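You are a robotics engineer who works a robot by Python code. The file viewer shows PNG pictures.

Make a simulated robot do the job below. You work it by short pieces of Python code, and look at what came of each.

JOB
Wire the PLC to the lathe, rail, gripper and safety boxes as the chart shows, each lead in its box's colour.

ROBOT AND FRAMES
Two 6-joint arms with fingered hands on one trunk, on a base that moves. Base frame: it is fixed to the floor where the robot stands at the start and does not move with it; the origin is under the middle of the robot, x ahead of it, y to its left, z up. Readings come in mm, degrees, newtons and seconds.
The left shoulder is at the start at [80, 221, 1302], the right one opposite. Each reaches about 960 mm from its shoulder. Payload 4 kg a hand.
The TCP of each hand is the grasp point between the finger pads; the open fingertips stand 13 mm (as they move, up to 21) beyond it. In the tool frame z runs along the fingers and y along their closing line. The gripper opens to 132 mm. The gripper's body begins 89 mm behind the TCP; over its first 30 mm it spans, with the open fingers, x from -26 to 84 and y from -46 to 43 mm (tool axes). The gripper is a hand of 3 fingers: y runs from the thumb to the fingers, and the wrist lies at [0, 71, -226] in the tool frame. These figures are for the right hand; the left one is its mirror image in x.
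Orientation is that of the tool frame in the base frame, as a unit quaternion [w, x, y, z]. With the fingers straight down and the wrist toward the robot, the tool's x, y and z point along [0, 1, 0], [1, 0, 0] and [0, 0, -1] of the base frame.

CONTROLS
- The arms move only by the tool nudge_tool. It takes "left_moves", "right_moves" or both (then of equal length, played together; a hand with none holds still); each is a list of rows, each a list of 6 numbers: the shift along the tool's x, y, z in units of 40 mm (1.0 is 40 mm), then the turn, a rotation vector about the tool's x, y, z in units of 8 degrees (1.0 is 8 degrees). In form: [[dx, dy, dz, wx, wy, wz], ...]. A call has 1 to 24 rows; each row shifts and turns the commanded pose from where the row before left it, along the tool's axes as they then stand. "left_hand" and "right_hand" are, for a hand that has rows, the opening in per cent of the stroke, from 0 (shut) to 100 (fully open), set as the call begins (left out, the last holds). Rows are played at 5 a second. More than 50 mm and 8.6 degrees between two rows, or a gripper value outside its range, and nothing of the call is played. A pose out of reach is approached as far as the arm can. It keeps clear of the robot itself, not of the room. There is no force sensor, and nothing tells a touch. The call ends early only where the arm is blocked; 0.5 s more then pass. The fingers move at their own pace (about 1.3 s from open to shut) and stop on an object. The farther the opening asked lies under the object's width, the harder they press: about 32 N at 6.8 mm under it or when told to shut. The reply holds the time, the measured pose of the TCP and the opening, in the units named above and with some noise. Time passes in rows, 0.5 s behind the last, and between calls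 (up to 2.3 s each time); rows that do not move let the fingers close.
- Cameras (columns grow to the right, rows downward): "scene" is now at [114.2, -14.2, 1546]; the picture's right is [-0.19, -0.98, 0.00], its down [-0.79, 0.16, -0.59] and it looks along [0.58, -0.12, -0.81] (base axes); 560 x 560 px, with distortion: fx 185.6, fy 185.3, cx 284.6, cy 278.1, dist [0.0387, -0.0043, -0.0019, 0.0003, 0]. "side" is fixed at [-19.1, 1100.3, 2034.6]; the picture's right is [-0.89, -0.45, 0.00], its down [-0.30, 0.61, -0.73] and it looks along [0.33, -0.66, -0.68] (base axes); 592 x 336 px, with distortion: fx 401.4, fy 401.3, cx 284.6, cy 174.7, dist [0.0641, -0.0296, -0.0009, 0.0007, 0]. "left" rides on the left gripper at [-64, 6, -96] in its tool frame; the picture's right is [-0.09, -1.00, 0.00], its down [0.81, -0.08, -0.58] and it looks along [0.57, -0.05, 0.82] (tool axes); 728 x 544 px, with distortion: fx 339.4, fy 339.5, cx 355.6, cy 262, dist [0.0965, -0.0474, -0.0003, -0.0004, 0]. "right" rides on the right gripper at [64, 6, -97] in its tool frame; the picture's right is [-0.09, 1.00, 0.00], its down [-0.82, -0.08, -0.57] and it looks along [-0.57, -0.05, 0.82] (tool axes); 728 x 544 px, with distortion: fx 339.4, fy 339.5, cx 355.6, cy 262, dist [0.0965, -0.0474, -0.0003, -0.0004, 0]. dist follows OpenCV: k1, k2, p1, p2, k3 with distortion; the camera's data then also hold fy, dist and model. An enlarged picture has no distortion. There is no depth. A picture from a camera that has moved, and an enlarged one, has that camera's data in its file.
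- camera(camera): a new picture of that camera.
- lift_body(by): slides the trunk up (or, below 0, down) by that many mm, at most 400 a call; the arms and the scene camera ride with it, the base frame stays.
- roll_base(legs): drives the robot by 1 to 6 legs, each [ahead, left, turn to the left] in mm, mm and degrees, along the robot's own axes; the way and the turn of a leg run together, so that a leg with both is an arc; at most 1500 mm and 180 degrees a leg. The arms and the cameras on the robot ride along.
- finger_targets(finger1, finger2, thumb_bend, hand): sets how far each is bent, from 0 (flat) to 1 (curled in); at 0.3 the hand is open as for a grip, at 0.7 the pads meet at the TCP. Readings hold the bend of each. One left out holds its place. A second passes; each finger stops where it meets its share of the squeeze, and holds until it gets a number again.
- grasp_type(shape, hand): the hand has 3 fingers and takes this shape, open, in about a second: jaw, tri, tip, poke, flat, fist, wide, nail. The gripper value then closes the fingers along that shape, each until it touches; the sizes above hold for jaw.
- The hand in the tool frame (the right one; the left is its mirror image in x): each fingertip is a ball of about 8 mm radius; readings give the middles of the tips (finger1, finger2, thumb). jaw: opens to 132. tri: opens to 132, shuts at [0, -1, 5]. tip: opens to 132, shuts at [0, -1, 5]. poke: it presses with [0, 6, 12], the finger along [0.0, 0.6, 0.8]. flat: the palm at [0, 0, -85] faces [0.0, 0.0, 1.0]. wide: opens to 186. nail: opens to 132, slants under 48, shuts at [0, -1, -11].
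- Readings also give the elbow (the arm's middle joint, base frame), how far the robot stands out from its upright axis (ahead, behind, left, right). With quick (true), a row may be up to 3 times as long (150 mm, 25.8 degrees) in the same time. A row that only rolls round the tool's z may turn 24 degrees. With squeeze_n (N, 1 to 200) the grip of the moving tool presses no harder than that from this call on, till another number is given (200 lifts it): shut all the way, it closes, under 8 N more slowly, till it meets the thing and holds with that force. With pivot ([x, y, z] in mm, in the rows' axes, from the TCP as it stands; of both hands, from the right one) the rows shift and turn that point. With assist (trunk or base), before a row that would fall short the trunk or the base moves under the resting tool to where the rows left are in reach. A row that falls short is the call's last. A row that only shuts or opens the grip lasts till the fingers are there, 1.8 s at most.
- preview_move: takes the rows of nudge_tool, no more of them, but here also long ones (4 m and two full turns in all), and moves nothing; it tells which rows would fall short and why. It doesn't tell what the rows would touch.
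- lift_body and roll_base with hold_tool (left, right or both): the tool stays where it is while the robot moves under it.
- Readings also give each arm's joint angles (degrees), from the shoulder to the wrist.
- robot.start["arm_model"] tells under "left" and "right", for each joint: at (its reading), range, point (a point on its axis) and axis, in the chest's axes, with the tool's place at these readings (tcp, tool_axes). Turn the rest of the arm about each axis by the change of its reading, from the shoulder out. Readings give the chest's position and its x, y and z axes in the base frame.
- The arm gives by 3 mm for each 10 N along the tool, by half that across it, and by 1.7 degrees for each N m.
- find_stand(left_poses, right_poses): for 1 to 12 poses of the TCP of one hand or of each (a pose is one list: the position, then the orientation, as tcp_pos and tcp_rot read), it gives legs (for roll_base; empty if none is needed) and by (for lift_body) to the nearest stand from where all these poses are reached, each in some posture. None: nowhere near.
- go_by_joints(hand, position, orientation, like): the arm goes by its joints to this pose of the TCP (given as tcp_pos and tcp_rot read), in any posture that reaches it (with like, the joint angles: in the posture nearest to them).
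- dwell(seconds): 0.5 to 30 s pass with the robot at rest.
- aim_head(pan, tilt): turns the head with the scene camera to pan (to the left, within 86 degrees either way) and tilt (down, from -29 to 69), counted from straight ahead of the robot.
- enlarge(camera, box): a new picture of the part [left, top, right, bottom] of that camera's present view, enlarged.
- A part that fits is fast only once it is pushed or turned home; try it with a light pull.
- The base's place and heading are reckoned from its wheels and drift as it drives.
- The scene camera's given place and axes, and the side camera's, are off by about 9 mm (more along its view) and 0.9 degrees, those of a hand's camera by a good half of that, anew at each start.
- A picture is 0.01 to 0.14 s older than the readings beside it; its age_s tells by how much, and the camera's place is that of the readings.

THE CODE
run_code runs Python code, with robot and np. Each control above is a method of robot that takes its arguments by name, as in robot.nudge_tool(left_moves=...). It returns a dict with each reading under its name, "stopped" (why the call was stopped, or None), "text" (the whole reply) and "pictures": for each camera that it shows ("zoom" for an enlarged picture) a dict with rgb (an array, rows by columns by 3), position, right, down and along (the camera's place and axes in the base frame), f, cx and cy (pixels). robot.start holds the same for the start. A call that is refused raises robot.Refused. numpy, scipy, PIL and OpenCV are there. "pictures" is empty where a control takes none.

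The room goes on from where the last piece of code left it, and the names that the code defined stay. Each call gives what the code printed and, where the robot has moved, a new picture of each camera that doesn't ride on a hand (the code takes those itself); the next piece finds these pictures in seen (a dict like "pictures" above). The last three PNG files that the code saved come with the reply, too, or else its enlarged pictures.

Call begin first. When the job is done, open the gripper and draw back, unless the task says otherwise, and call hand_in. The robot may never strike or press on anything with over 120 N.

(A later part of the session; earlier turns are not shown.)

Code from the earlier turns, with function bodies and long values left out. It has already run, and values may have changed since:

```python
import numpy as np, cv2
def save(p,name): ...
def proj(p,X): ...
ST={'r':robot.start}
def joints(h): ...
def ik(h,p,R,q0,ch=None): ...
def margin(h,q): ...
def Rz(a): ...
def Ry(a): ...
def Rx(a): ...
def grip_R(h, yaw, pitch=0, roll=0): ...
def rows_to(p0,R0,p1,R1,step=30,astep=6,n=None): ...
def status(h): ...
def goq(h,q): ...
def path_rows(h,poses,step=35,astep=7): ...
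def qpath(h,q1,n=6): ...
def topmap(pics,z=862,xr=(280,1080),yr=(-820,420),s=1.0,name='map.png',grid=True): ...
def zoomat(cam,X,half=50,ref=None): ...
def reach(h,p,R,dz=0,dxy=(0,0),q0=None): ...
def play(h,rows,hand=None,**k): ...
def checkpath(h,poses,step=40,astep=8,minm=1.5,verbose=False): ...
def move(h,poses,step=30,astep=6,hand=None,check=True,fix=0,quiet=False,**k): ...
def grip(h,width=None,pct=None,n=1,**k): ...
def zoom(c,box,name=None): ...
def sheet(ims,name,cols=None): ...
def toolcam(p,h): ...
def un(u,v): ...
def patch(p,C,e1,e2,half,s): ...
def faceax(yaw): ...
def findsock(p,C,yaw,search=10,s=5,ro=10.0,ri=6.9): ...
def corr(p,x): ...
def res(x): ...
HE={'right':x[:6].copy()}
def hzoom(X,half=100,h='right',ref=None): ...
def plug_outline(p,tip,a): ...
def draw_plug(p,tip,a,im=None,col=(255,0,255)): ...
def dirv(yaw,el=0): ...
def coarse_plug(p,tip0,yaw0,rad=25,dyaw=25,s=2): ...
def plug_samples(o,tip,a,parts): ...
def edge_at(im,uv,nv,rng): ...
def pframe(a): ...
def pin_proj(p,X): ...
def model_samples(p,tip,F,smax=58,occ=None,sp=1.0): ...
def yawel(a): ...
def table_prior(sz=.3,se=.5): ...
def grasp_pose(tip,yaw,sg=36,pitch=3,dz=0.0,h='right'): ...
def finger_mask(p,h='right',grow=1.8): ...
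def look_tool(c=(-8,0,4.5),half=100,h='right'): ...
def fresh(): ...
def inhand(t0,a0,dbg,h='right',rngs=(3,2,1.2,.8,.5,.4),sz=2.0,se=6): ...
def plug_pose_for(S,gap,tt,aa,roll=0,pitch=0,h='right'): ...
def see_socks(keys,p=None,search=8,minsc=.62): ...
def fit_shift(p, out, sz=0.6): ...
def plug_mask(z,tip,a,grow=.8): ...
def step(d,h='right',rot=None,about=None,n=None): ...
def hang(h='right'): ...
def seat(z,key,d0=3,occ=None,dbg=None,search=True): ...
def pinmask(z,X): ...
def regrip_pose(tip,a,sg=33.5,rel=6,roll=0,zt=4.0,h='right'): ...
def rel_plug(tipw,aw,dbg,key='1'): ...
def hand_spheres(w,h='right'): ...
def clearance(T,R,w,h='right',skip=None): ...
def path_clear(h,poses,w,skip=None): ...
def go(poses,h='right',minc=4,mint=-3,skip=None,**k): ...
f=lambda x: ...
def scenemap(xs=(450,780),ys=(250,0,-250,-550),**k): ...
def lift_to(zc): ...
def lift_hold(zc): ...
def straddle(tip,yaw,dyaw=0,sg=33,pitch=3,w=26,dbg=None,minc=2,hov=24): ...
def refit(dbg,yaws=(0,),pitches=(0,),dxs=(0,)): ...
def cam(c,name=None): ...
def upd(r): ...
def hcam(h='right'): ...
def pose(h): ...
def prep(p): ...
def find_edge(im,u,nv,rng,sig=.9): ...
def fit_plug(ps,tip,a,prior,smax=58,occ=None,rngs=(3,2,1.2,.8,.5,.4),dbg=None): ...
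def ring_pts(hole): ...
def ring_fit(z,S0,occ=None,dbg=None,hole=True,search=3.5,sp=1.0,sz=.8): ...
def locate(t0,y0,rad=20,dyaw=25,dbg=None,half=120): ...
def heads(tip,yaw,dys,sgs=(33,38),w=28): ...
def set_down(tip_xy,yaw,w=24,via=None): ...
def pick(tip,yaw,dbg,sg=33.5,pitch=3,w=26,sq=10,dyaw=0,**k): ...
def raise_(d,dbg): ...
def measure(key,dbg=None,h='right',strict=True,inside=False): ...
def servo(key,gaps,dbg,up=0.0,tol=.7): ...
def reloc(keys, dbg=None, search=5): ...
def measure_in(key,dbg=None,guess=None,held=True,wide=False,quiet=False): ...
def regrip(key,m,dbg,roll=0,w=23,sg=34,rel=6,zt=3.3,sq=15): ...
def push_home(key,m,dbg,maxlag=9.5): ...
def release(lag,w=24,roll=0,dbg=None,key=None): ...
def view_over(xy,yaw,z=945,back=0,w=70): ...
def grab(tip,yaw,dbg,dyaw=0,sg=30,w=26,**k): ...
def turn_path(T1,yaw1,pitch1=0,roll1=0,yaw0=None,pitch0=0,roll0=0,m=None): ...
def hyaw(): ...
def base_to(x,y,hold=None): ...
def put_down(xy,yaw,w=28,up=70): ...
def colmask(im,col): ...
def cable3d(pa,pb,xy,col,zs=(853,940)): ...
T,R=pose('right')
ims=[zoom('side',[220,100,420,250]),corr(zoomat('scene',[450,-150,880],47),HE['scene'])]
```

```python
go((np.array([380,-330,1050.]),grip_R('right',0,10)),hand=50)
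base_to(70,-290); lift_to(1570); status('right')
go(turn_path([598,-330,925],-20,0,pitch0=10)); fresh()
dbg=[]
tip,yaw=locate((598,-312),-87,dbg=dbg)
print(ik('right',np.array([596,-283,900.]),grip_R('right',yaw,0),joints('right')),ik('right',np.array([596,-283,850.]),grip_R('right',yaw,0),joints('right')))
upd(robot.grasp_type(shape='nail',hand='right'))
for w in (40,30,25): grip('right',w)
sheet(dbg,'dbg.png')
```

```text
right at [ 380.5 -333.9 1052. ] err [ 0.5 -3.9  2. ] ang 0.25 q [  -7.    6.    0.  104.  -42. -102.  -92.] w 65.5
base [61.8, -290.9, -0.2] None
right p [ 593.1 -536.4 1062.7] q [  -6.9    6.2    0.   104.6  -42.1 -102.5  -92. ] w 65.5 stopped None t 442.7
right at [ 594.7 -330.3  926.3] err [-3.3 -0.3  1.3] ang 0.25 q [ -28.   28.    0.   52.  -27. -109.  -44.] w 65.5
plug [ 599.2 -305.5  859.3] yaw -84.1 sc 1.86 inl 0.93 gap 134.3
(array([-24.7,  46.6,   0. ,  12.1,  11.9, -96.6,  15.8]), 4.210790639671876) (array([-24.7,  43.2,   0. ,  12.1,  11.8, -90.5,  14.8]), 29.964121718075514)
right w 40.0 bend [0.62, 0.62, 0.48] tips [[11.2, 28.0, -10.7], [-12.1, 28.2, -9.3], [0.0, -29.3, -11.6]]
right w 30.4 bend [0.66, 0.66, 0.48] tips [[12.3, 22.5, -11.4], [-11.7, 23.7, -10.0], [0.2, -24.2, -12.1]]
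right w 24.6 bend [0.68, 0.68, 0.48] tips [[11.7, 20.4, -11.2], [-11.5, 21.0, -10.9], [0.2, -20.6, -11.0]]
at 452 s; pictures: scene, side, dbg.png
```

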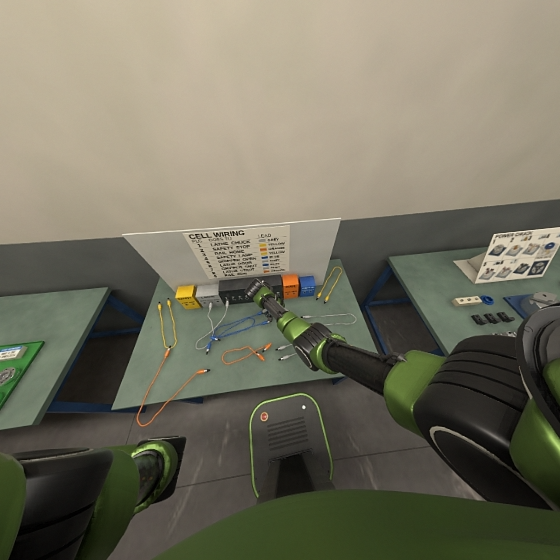

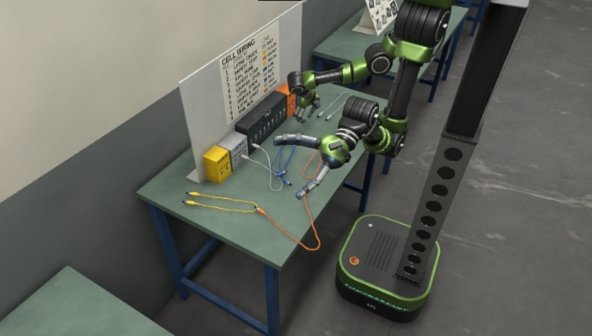

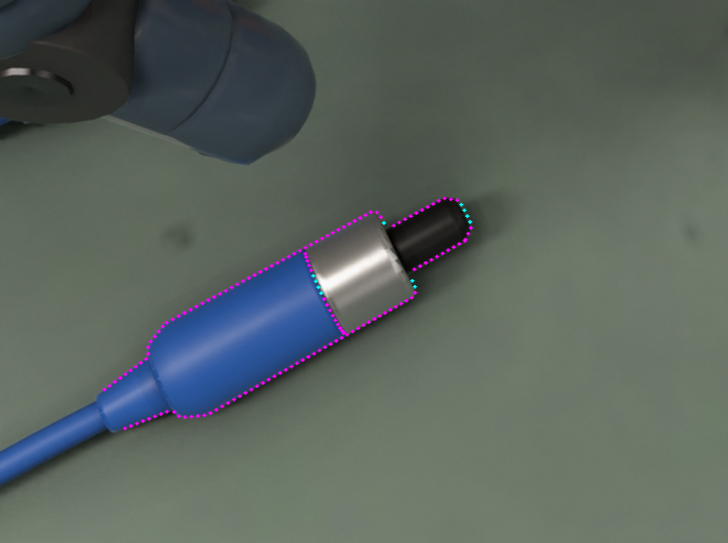

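```python
go((np.array([590,-300,1010.]),grip_R('right',30,0))); lift_to(1500)
hy=yaw+180
for zz in (930,848): print(ik('right',np.array([596,-277,zz*1.]),grip_R('right',hy,0),[0,20,0,60,0,-50,-150]))
C=tip-dirv(yaw)*30
go(turn_path([C[0],C[1],900],hy)); fresh()
z=hzoom(C,100); dbg=[]; tip,a,inl=fit_plug(z,tip,dirv(yaw),table_prior(.7,1),dbg=dbg); yaw=yawel(a)[0]; print(tip,yaw,inl)
C=tip-dirv(yaw)*30; Rg=grip_R('right',yaw+180,0)
for zz in (860,852,849,846,844):
    move('right',(np.array([C[0],C[1],zz*1.]),Rg),step=8); print(ST['r']['right_fingertips'])
    if pose('right')[0][2]-zz>1.8: break
dbg.append(look_tool((0,0,-10))['rgb'][::-1,::-1]); sheet(dbg,'dbg.png')
```

```text
right at [ 591.3 -300.8 1010.8] err [ 1.3 -0.8  0.8] ang 0.26 q [-34.  18.   0.  81. -40. -99. -93.] w 24.3
(array([ -31. ,   10. ,    0. ,   88.8,  -17.6,  -62.8, -152.2]), 3.144093841306185e-13)
(array([ -31. ,   11.1,    0. ,   73.8,  -20.7,  -49.5, -146.6]), 6.653455907042259e-13)
right at [ 594.9 -273.5  898.7] err [-1.1  2.2 -1.3] ang 0.32 q [ -31.   10.    0.   84.  -18.  -58. -150.] w 24.3
[ 601.5 -304.6  858.8] -83.8142730514947 0.9022556390977443
right at [ 599.  -274.6  859.7] err [ 0.8  0.2 -0.3] ang 0.24 q [ -31.   11.    0.   76.  -20.  -51. -147.] w 24.3
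[[10.9, 20.9, -9.8], [-11.5, 21.0, -10.9], [0.2, -21.1, -10.6]]
right at [ 599.7 -274.9  851.7] err [ 1.4 -0.2 -0.3] ang 0.54 q [ -31.   11.    0.   75.  -21.  -50. -147.] w 24.3
[[10.9, 20.9, -9.8], [-11.5, 21.0, -10.9], [0.2, -21.1, -10.6]]
right at [ 596.4 -276.3  848.3] err [-1.9 -1.6 -0.7] ang 0.40 q [ -31.   11.    0.   75.  -20.  -50. -147.] w 24.3
[[10.9, 20.9, -9.8], [-11.5, 21.0, -10.9], [0.2, -21.1, -10.6]]
right at [ 600.6 -273.9  847.7] err [2.3 0.9 1.7] ang 0.46 q [ -31.   11.    0.   74.  -21.  -49. -146.] w 25.3
[[10.9, 20.9, -9.8], [-11.5, 21.0, -10.9], [0.0, -21.6, -13.5]]
right at [ 600.7 -274.1  847. ] err [2.4 0.7 3. ] ang 0.50 q [ -31.   11.    0.   74.  -21.  -49. -146.] w 25.0
[[10.9, 20.9, -9.8], [-11.5, 21.0, -10.9], [0.0, -21.6, -13.5]]
at 464 s; pictures: scene, side, dbg.png
```

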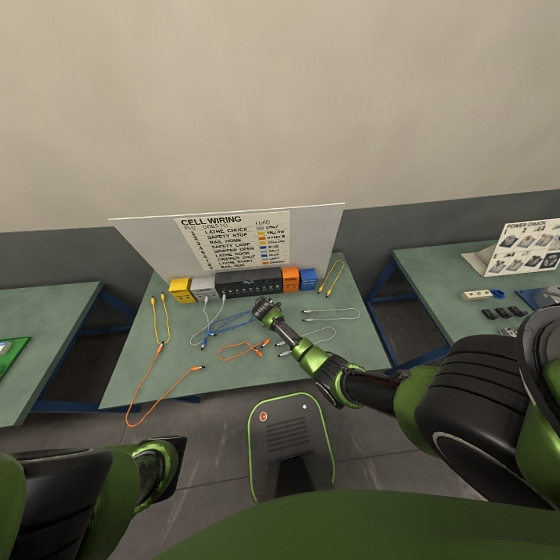

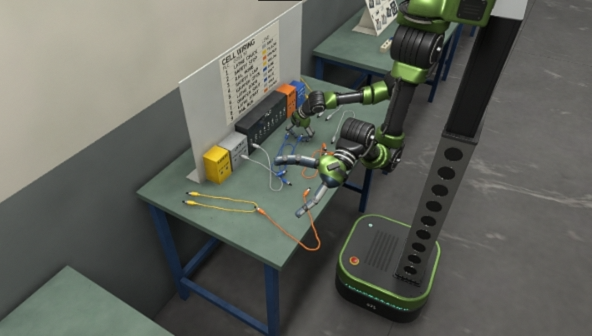

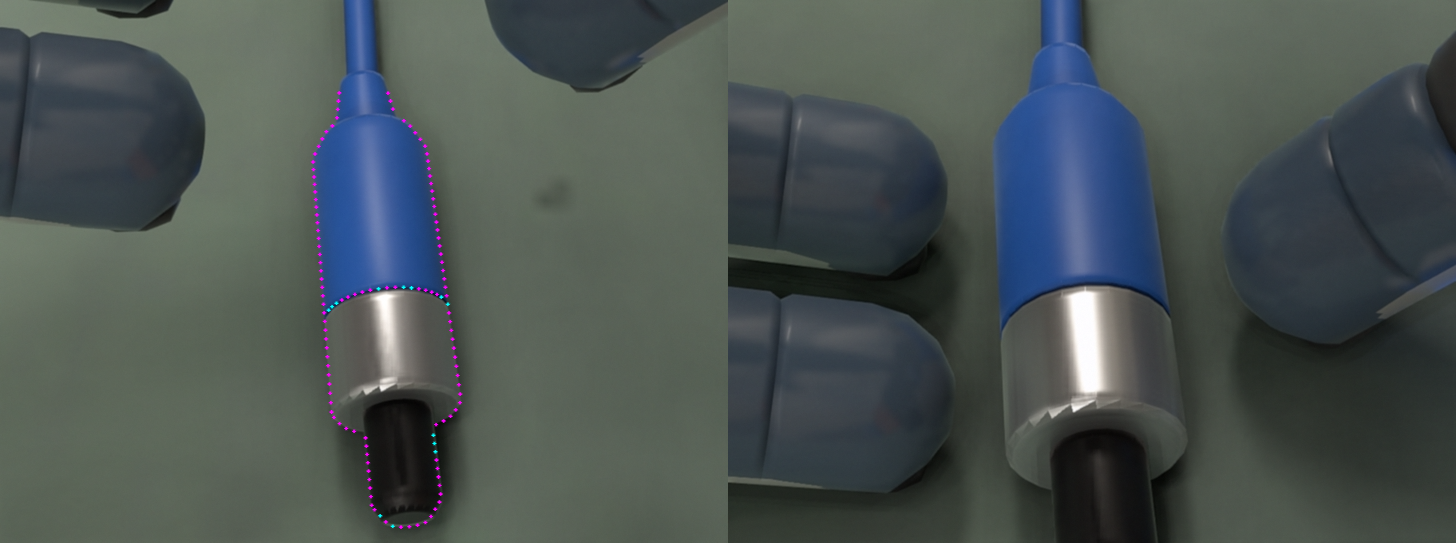

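```python
step(np.array([0,0,1.5])); grip('right',pct=0,squeeze_n=5); fresh()
def nfit(t0,a0,dbg):
    T,R=pose('right'); z=look_tool((0,0,-11),110)
    m=np.zeros(z['rgb'].shape[:2],bool)
    for t in ST['r']['right_fingertips']:
        X=T+R@np.array(t); uv=pin_proj(z,X[None])[0]; mm=np.zeros(m.shape,np.uint8); cv2.circle(mm,(int(uv[0]),int(uv[1])),int(9.5*z['f']/np.dot(X-z['position'],z['along'])),1,-1); m|=mm>0
    t,a,inl=fit_plug(z,T+R@t0,R@a0,lambda t,a:(R.T@(t-T)-t0)/5,occ=m,dbg=dbg); tt,aa=R.T@(t-T),R.T@a
    print(tt,(tt-aa*tt[0]/aa[0])[1:],np.degrees(aa[1:]),round(inl,2),ST['r']['right_grip_width'],ST['r']['right_fingertips']); return tt,aa
dbg=[]; T,R=pose('right'); tt,aa=nfit(R.T@(tip-T),R.T@a,dbg)
move('right',(T+[0,0,32],R),step=8); tt,aa=nfit(tt,aa,dbg)
upd(robot.dwell(seconds=10)); tt,aa=nfit(tt,aa,dbg)
grip('right',pct=0,squeeze_n=12); upd(robot.dwell(seconds=5)); tt,aa=nfit(tt,aa,dbg)
sheet(dbg,'dbg.png',2)
```

```text
right w 13.1 bend [0.72, 0.72, 0.52] tips [[12.6, 12.6, -11.5], [-11.5, 13.6, -10.8], [0.3, -15.1, -12.7]]
[ 31.4  -1.1 -11.2] [ -0.5 -10.8] [-1.1 -0.8] 0.97 13.0 [[12.6, 12.6, -11.5], [-11.5, 13.6, -10.8], [0.3, -15.1, -12.7]]
right at [ 595.8 -274.2  876.5] err [-4.  -0.8 -2.3] ang 0.34 q [ -31.   10.    0.   80.  -20.  -55. -148.] w 12.3
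[ 31.3  -1.2 -10.8] [ -0.6 -10.1] [-1.1 -1.3] 0.9 12.3 [[12.6, 12.6, -11.5], [-11.5, 13.6, -10.8], [-0.3, -15.0, -11.9]]
[ 31.3  -1.  -11.1] [ -0.5 -10.4] [-1.  -1.3] 0.89 12.4 [[12.6, 12.6, -11.5], [-11.5, 13.6, -10.8], [-0.7, -14.2, -13.5]]
right w 11.0 bend [0.72, 0.72, 0.53] tips [[11.7, 13.2, -9.5], [-12.0, 13.1, -11.5], [0.0, -12.9, -13.9]]
[ 31.3  -0.9 -11. ] [ -0.5 -10.3] [-0.7 -1.4] 0.89 11.0 [[11.6, 12.9, -10.6], [-12.0, 13.1, -11.5], [0.7, -13.6, -13.2]]
at 484 s; pictures: scene, side, dbg.png
```

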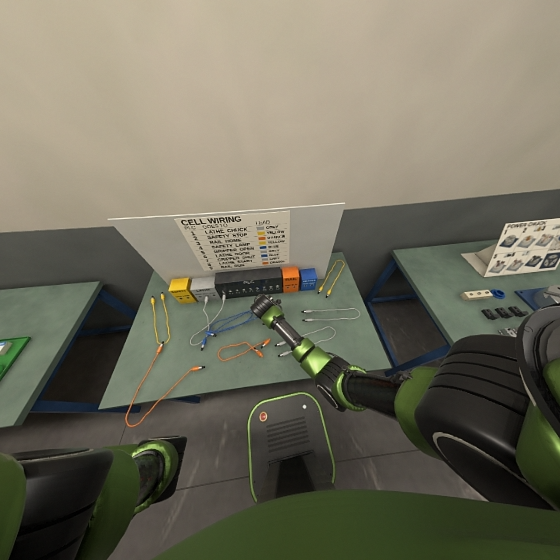

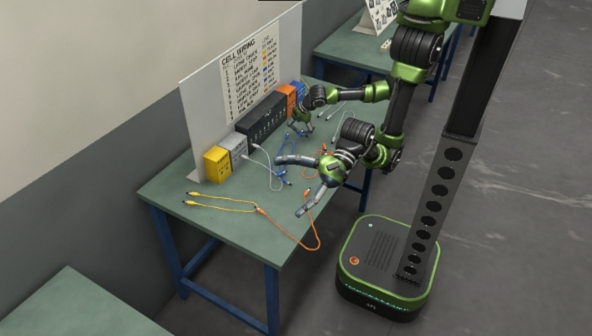

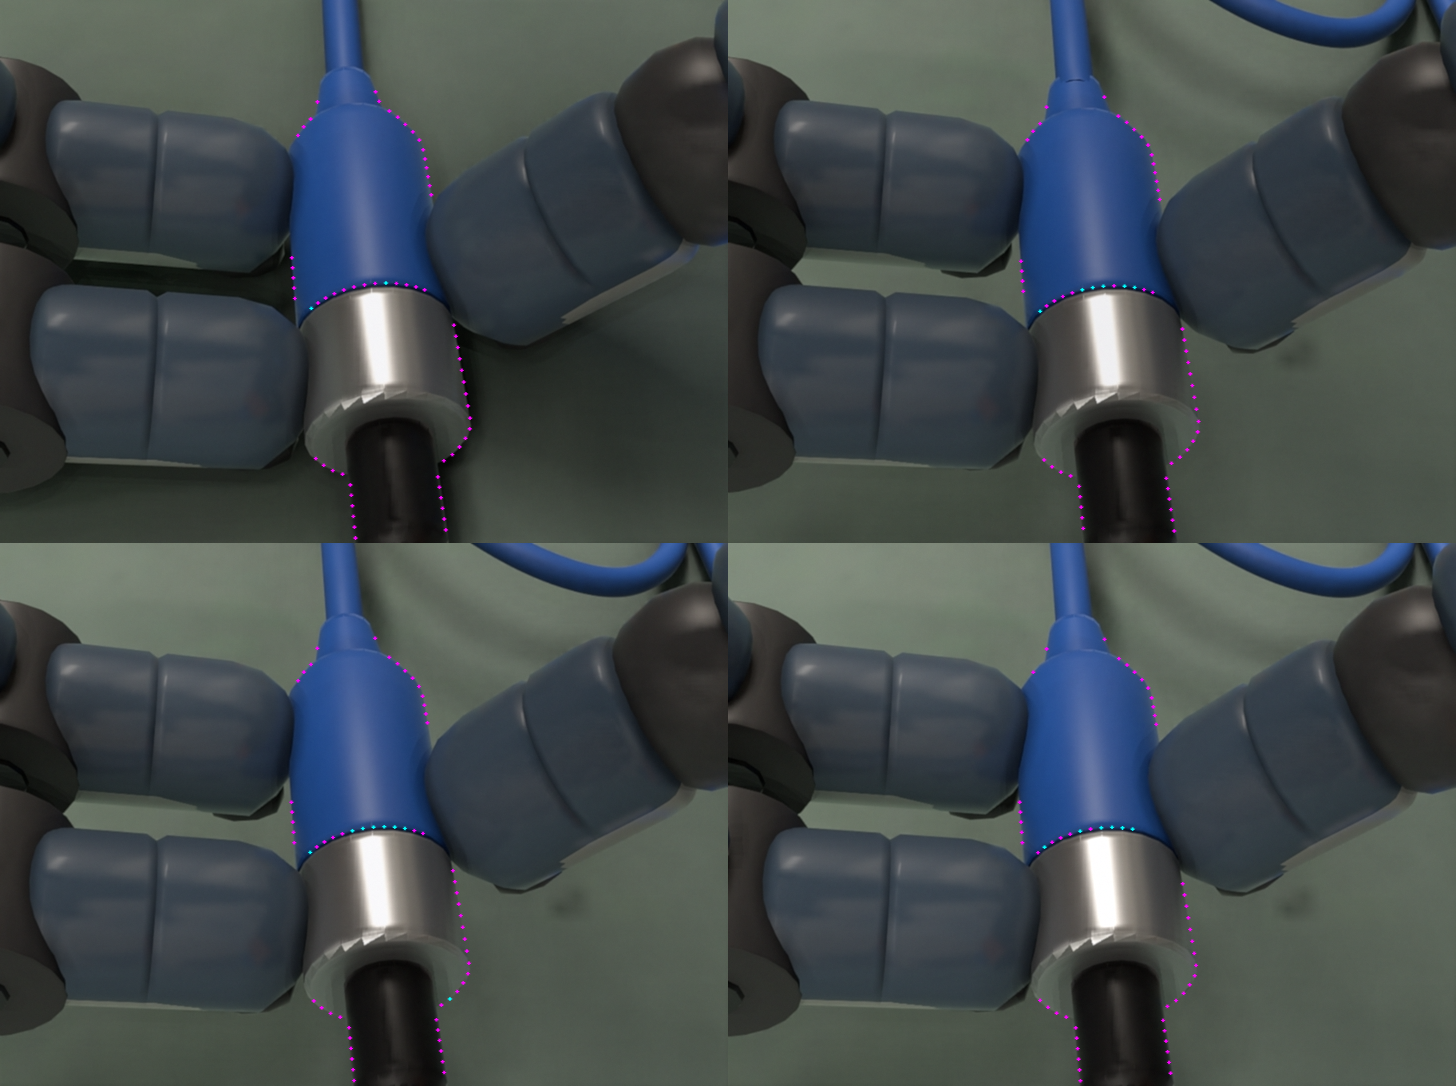

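```python
lib20=r'''
def is_nail(h='right'): return ST['r'][h+'_shape']=='nail'
def finger_chain(y0,thumb,nail):
    if not nail: return [(y0,4.6,8),(max(y0+2,31+(y0-16)*.7),-17,10),(42+(y0-16)*.4,-46,12),(33,-92,13)]
    if thumb: return [(y0,-12,8),(y0+17,-26,10),(y0+35,-48,12),(33,-92,13)]
    return [(y0,-11,8),(y0+24,-18,10),(y0+38,-47,12),(33,-92,13)]
def hand_spheres(w,h='right'):
    y0=w/2+8; S=[]
    for x,sg in ((12,1),(-12,1),(0,-1)):
        pts=finger_chain(y0,sg<0,is_nail(h) and w<50)
        for (a,b) in zip(pts[:-1],pts[1:]):
            for f in (0,.33,.66):
                y,z,r=np.array(a)*(1-f)+np.array(b)*f; S.append((x,sg*y,z,r))
    for x in (-14,14):
        for y in (-30,0,30):
            for z in (-100,-125): S.append((x,y,z,14))
    S+=[(64,6,-97,22),(45,6,-125,18),(0,25,-165,42),(0,71,-226,62)]
    S=np.array(S,float)
    if h=='left': S[:,0]*=-1
    return S
def finger_mask(p,h='right',grow=1.8):
    T,R=pose(h); tips=np.array(ST['r'][h+'_fingertips'],float); H,W=p['rgb'].shape[:2]; m=np.zeros((H,W),np.uint8)
    for i,t in enumerate(tips):
        sg=1 if i<2 else -1; x=np.sign(t[0])*12 if i<2 else 0
        pts=np.array(finger_chain(abs(t[1]),i==2,is_nail(h) and abs(t[1])<33),float)
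        for a,b in zip(pts[:-2],pts[1:-1]):
            for f in np.linspace(0,1,10):
                y,z,r=a*(1-f)+b*f; X=T+R@np.array([x,sg*y,z]); d=np.dot(X-p['position'],p['along']); uv=pin_proj(p,X[None])[0]
                if np.abs(uv).max()<5000: cv2.circle(m,(int(uv[0]),int(uv[1])),int((r+grow)*p['f']/d*1.03),1,-1)
    return m>0
def two(c,half=47,box=None):
    u,v=proj(cam('side'),c); box=box or [u-100,v-70,u+100,v+70]
    return [zoom('side',box),zoomat('scene',c,half)]
'''
open('lib20.py','w').write(lib20); exec(lib20)
z=look_tool((0,0,-11),220); oc=finger_mask(z); im=np.ascontiguousarray(z['rgb']).copy(); cs,_=cv2.findContours(oc.astype(np.uint8),cv2.RETR_LIST,cv2.CHAIN_APPROX_NONE); cv2.drawContours(im,cs,-1,(255,255,0),1); save(im[::-1,::-1],'mask.png')
go(turn_path([600,-520,905],62),step=15); fresh(); status('right')
sheet(two([600,-280,870],60),'dbg.png')
```

```text
path fails at [ 596.1 -291.7  878.6] [ -30.2    8.2    0.    82.    -7.5  -50.  -172. ] 35.4
Traceback (most recent call last):
  File "code100", line 38, in <module>
    go(turn_path([600,-520,905],62),step=15); fresh(); status('right')
    ~~^^^^^^^^^^^^^^^^^^^^^^^^^^^^^^^^^^^^^^
RuntimeError: path not reachable
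at 484 s; pictures: mask.png
```

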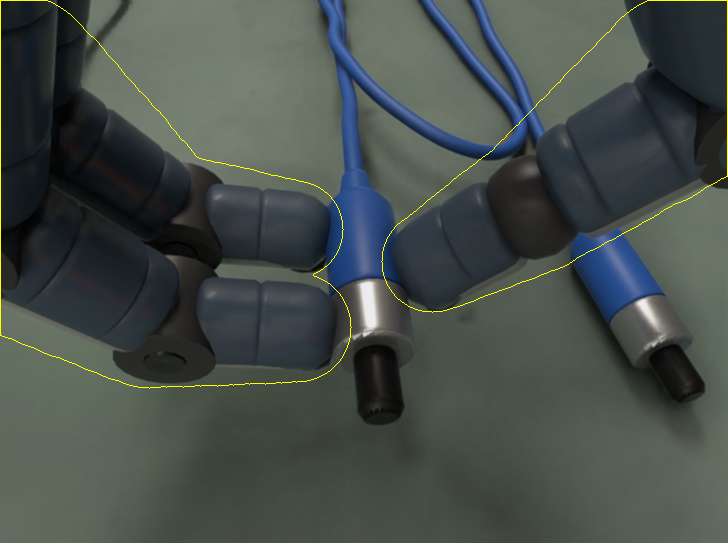

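```python
def hyaw():
    R=pose('right')[1]; y=float(np.degrees(np.arctan2(R[1,1],R[0,1]))-90); q=joints('right'); est=-q[0]-q[6]-90
    return y+360*round((est-y)/360)
print(hyaw())
go(turn_path([600,-520,905],58),step=15); fresh(); status('right')
sheet(two([600,-280,870],60),'dbg.png')
```

```text
95.89260937004201
right at [ 599.5 -523.4  907.1] err [-0.5 -3.4  2.1] ang 0.42 q [  -4.    2.    0.   95.  -24.  -65. -140.] w 11.1
right p [ 599.6 -523.5  907. ] q [  -4.1    2.2    0.    94.8  -24.3  -64.8 -140.3] w 11.1 stopped None t 488.7
at 489 s; pictures: scene, side, dbg.png
```

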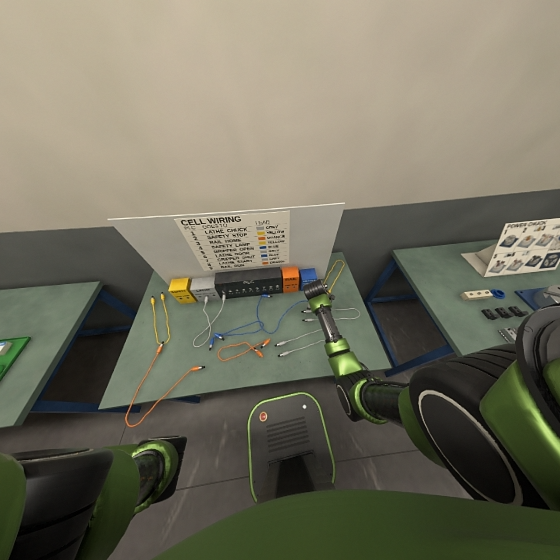

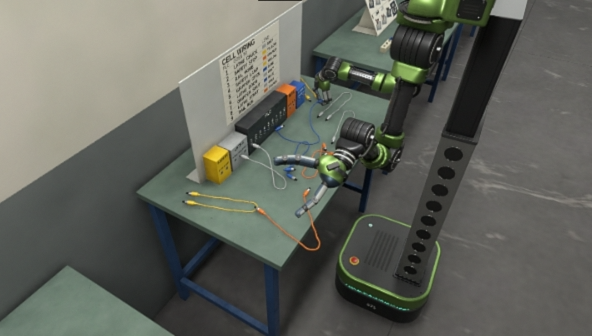

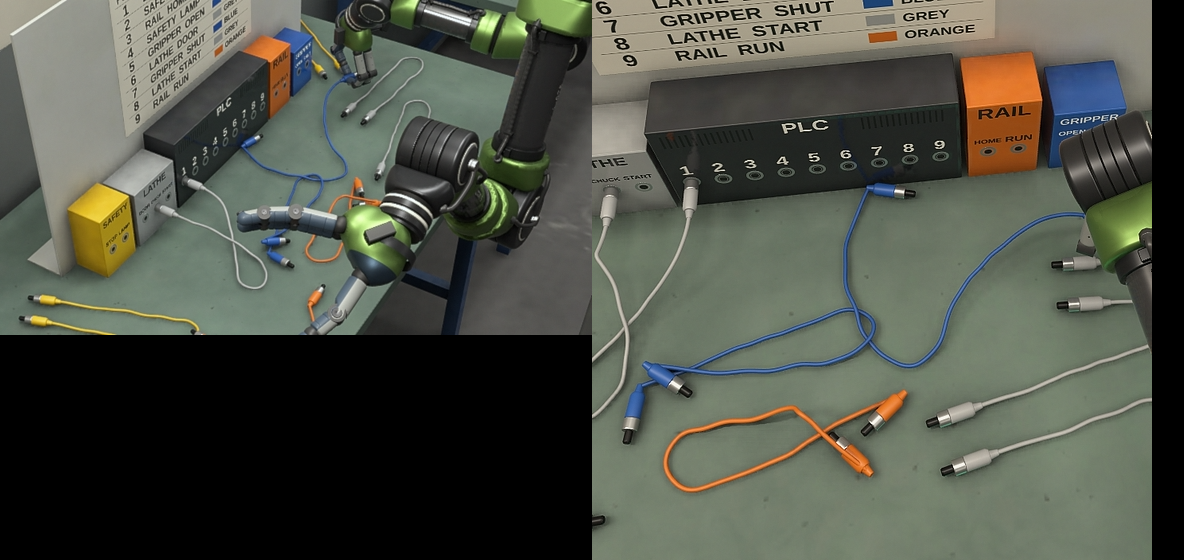

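```python
go(turn_path([590,-740,960],35),step=15); fresh(); status('right')
sheet(two([600,-400,870],60),'dbg.png')
```

```text
right at [ 589.3 -739.   958.7] err [-0.7  1.  -1.3] ang 0.16 q [  22.    9.    0.   95.  -22.  -70. -146.] w 10.9
right p [ 589.3 -739.1  958.7] q [  22.2    9.     0.    95.1  -21.5  -70.2 -146.2] w 10.9 stopped None t 493.7
at 494 s; pictures: scene, side, dbg.png
```

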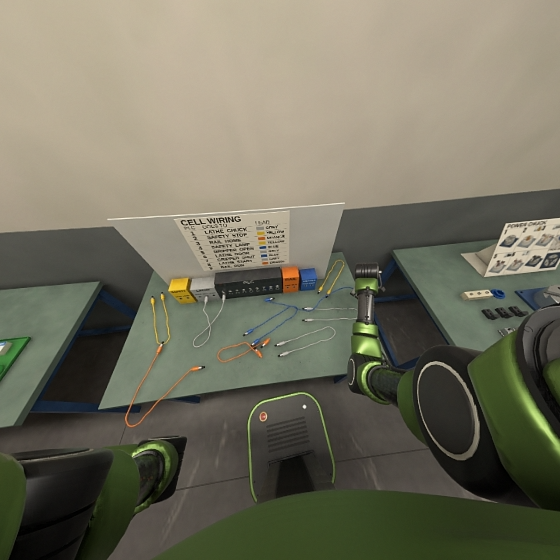

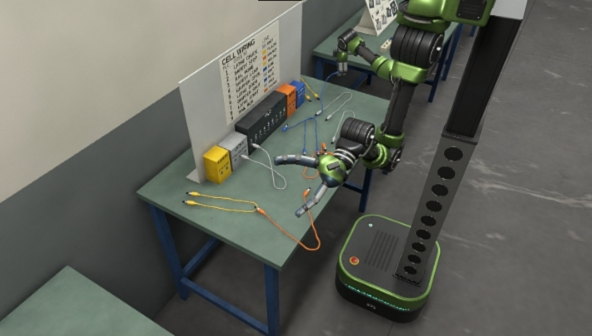

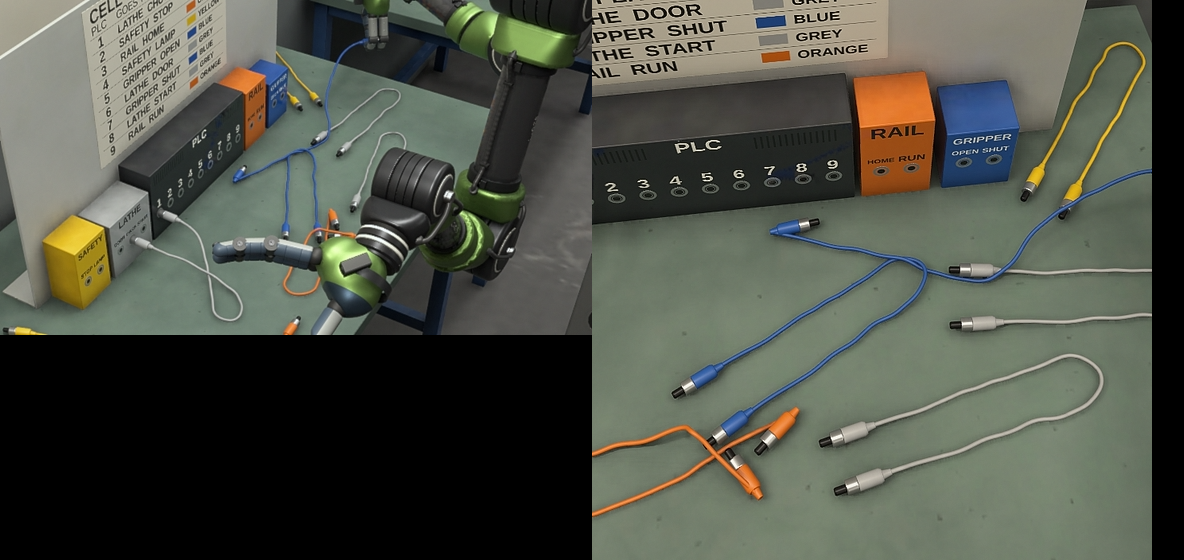

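```python
dbg=[]; tt,aa=nfit(tt,aa,dbg); c0=tt.copy()
lift_to(1570)
for P_,pi in (([640,-620,1150.],15),([650,-560,1260.],27),([650,-540,1340.],35)):
    go((np.array(P_),grip_R('right',35,pi)),step=20); tt,aa=nfit(tt,aa,dbg)
    if np.linalg.norm(tt-c0)>2.5: print('creep'); break
sheet(two([600,-420,900],60)+[dbg[0],dbg[-1]],'dbg.png',2)
```

```text
[ 31.3  -0.7 -11.4] [ -0.1 -10.2] [-1.  -2.2] 0.92 10.9 [[11.6, 12.9, -10.6], [-12.0, 13.1, -11.5], [0.7, -13.6, -13.2]]
right at [ 640.4 -619.4 1150.4] err [0.4 0.6 0.4] ang 0.21 q [  11.   11.    0.  113.  -18.  -85. -136.] w 10.9
[ 31.3  -0.7 -12. ] [ -0.2 -10.3] [-0.9 -3. ] 0.95 10.9 [[11.6, 12.9, -10.6], [-12.0, 13.1, -11.5], [0.7, -13.6, -13.2]]
right at [ 654.6 -561.3 1259.7] err [ 4.6 -1.3 -0.3] ang 0.31 q [   7.   17.    0.  125.  -14.  -96. -130.] w 11.0
[ 31.3  -0.7 -11.7] [ -0.3 -10.3] [-0.7 -2.7] 1.0 11.0 [[11.6, 12.9, -10.6], [-12.0, 13.1, -11.5], [0.7, -13.6, -13.2]]
right at [ 645.6 -538.2 1339.2] err [-4.4  1.8 -0.8] ang 0.33 q [   6.   22.    0.  133.  -12. -104. -126.] w 11.0
[ 31.4  -0.6 -12. ] [ -0.3 -10.3] [-0.5 -3.1] 0.98 11.0 [[11.6, 12.9, -10.6], [-12.0, 13.1, -11.5], [0.7, -13.6, -13.2]]
at 503 s; pictures: scene, side, dbg.png
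```

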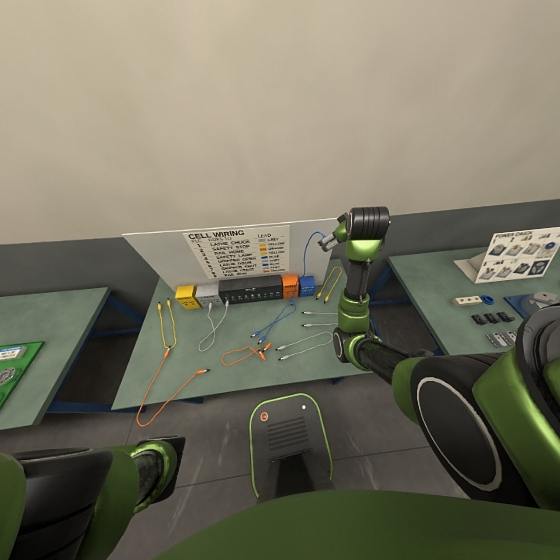

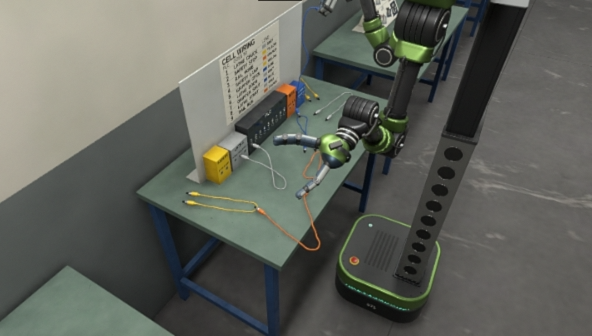

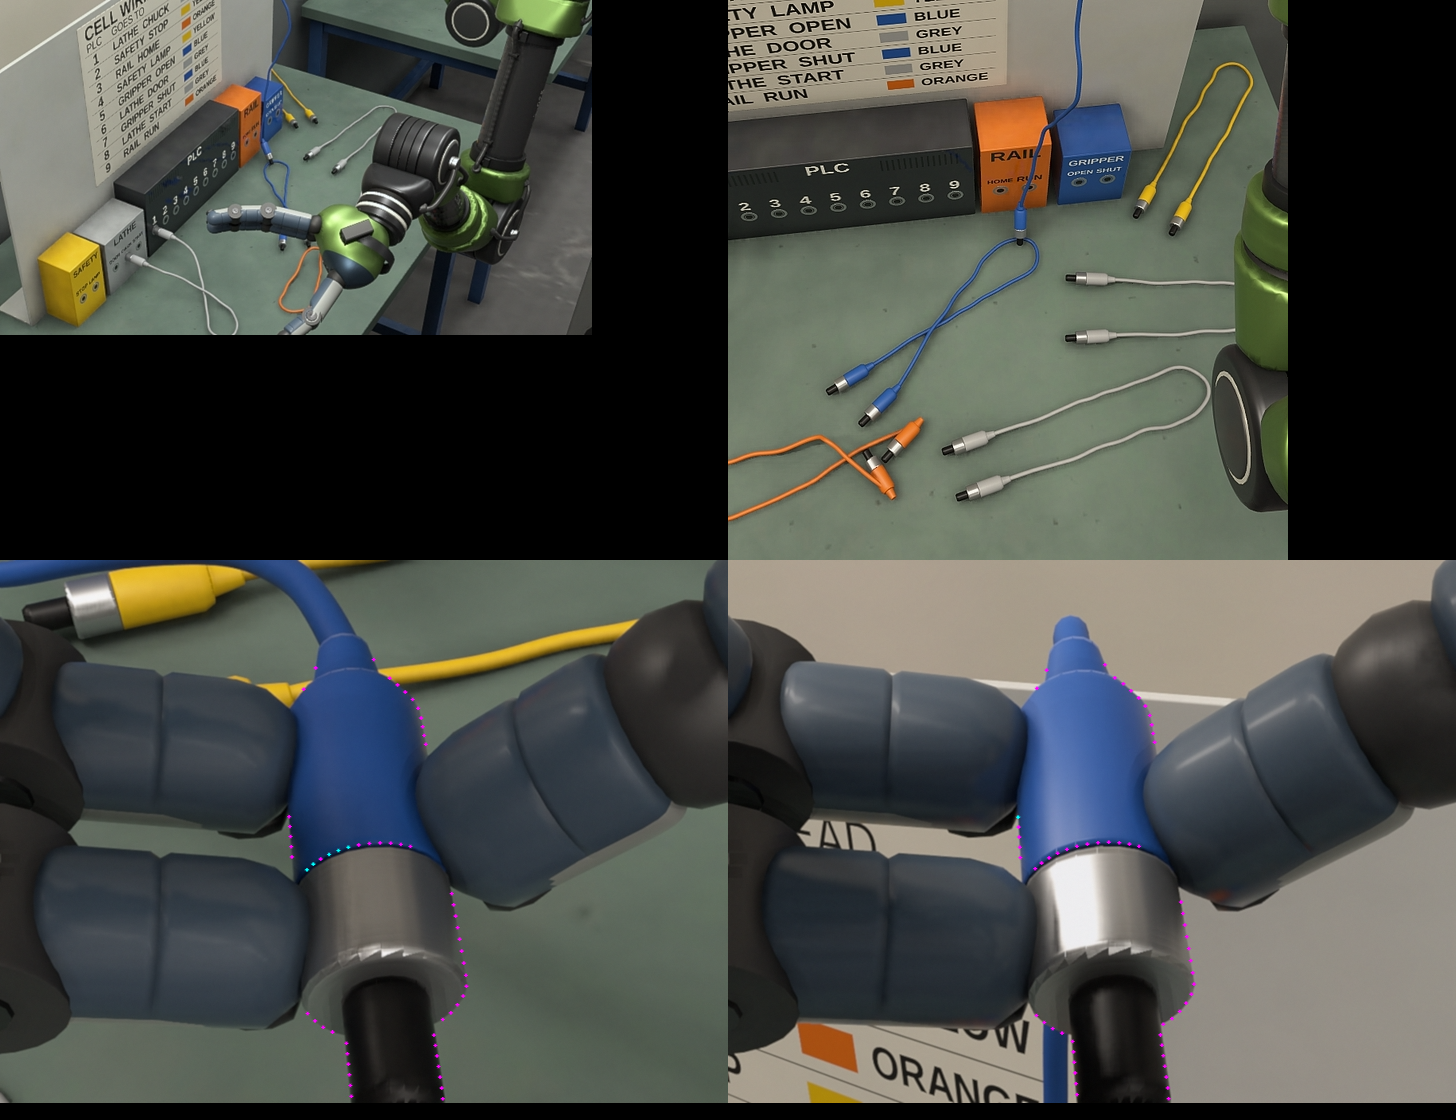

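```python
go([(np.array([650,-560,1395.]),grip_R('right',30,42)),(np.array([600,-775,1395.]),grip_R('right',5,42))],step=15); upd(robot.dwell(seconds=2))
go([(np.array([580,-775,1300.]),grip_R('right',5,32)),(np.array([490,-745,1100.]),grip_R('right',10,10)),(np.array([410,-720,930.]),grip_R('right',15,0))],step=15); fresh()
sheet(two([520,-680,870],55),'dbg.png'); status('right')
```

```text
right at [ 600.1 -777.3 1395.1] err [ 0.1 -2.3  0.1] ang 0.44 q [  34.   28.    0.  132.  -10. -105. -121.] w 11.0
right at [ 408.  -720.   930.9] err [-2.   0.   0.9] ang 0.19 q [  29.  -15.    0.  105.  -31.  -63. -126.] w 11.0
right p [ 408.5 -720.3  930.6] q [  29.   -14.8    0.   104.6  -31.3  -63.3 -126.4] w 11.0 stopped None t 520.6
at 521 s; pictures: scene, side, dbg.png
```

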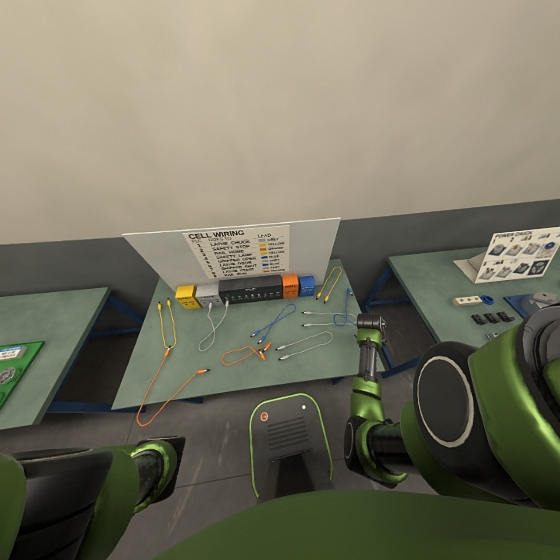

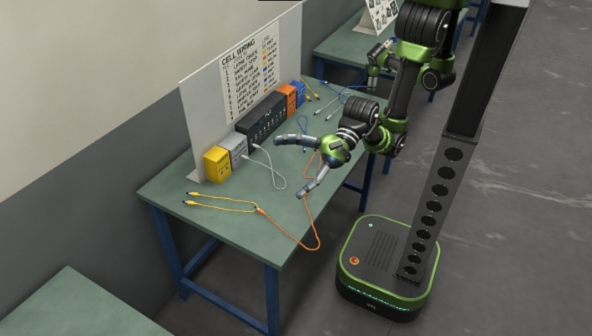

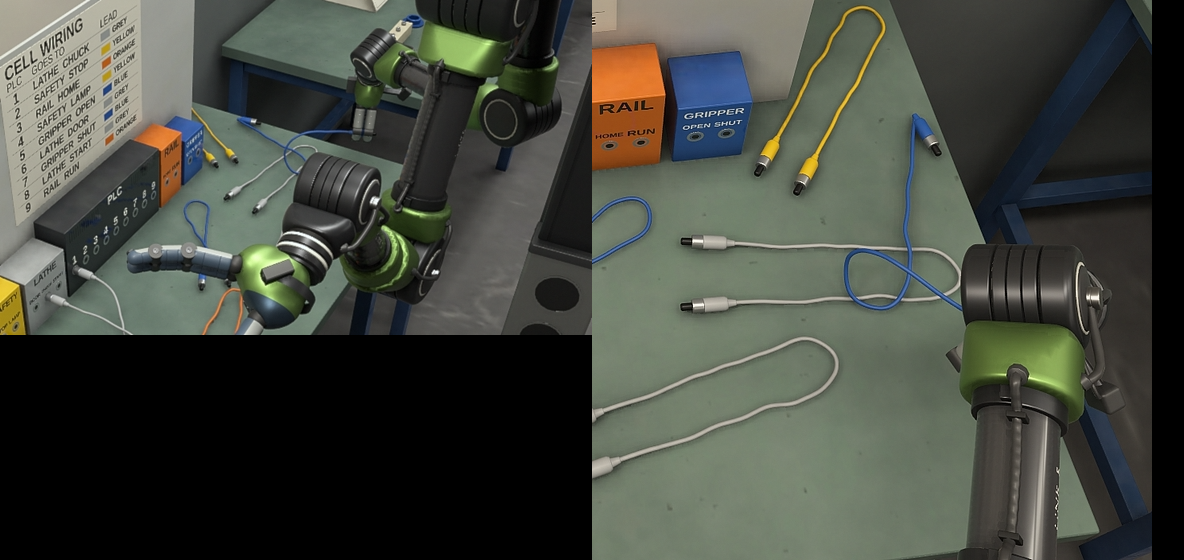

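```python
go([(np.array([360,-640,900.]),grip_R('right',20,0)),(np.array([345,-590,890.]),grip_R('right',25,0))],step=15); fresh()
sheet(two([520,-680,870],55),'dbg.png'); status('right')
```

```text
right at [ 344.  -590.2  889.4] err [-1.  -0.2 -0.6] ang 0.31 q [   4.  -30.    0.  108.  -39.  -62. -106.] w 11.0
right p [ 344.3 -589.7  889.9] q [   4.3  -30.2    0.   108.3  -39.1  -61.9 -106. ] w 11.0 stopped None t 524.0
at 524 s; pictures: scene, side, dbg.png
```

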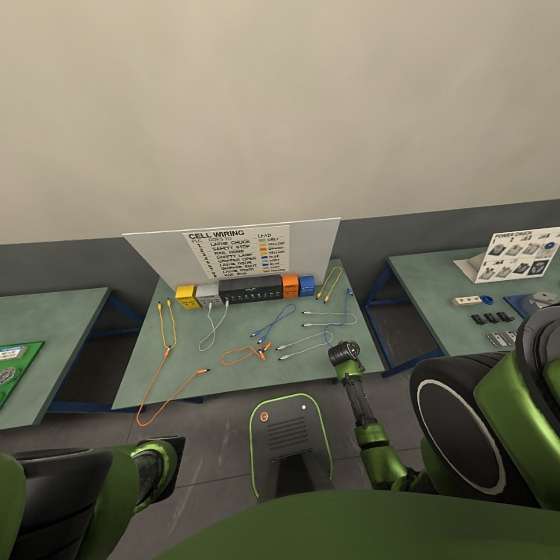

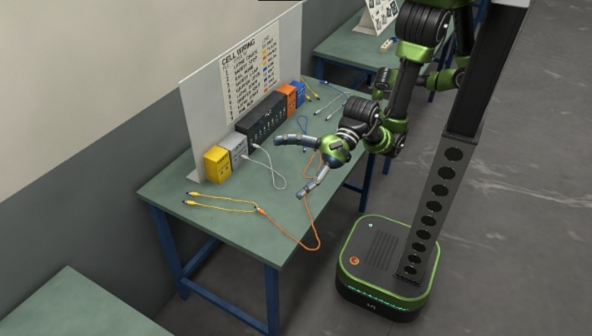

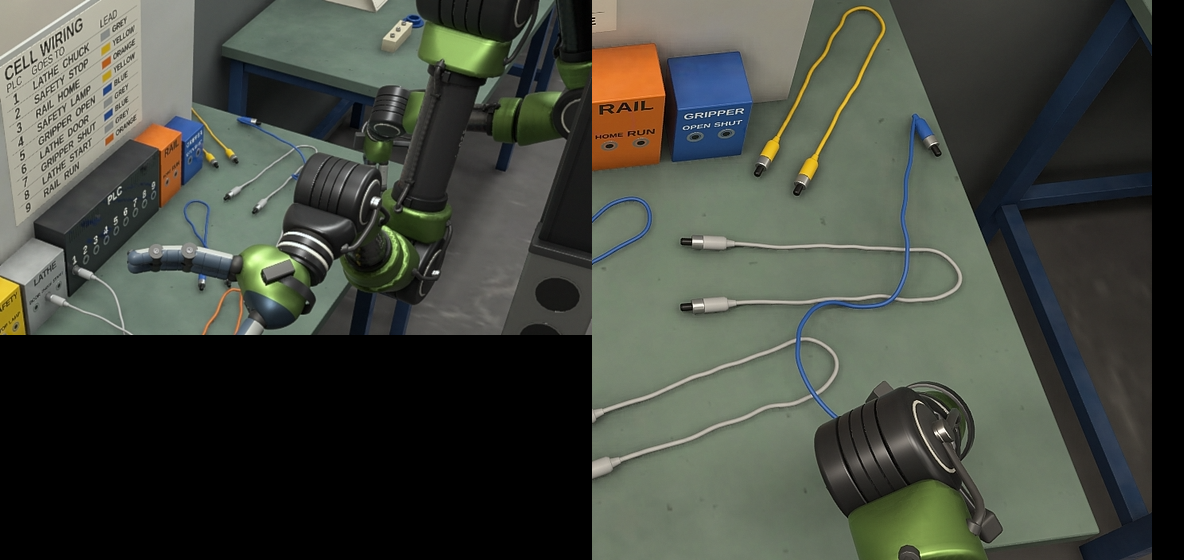

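```python
def put_down(xy,yaw,w=28,up=70):
    R=grip_R('right',yaw,0); z0=849.5 if is_nail() else 866.
    go([(np.array([xy[0],xy[1],z0+14]),R)],step=15,quiet=True); go((np.array([xy[0],xy[1],z0]),R),step=5,mint=-5,quiet=True)
    grip('right',w); T,R=pose('right'); go([(T+[0,0,16],R),(T+[0,0,up],R)],step=14,mint=-5,quiet=True)
go([(np.array([345,-440,900.]),grip_R('right',45,0))],step=15); fresh()
ims=two([520,-650,870],55)
put_down((345,-540),45,w=30,up=120); fresh()
sheet(ims+two([520,-650,870],55),'dbg.png',2); status('right')
```

```text
right at [ 344.  -441.8  900.4] err [-1.  -1.8  0.4] ang 0.31 q [-40. -27.   0. 108. -40. -80. -89.] w 11.0
right w 29.8 bend [0.66, 0.66, 0.48] tips [[11.6, 23.3, -10.3], [-12.7, 22.3, -10.8], [0.2, -23.7, -11.6]]
right p [ 346.2 -540.1  969.2] q [  -8.1  -35.7    0.   124.5  -33.7  -65.9 -119.7] w 29.9 stopped None t 535.0
at 535 s; pictures: scene, side, dbg.png
```

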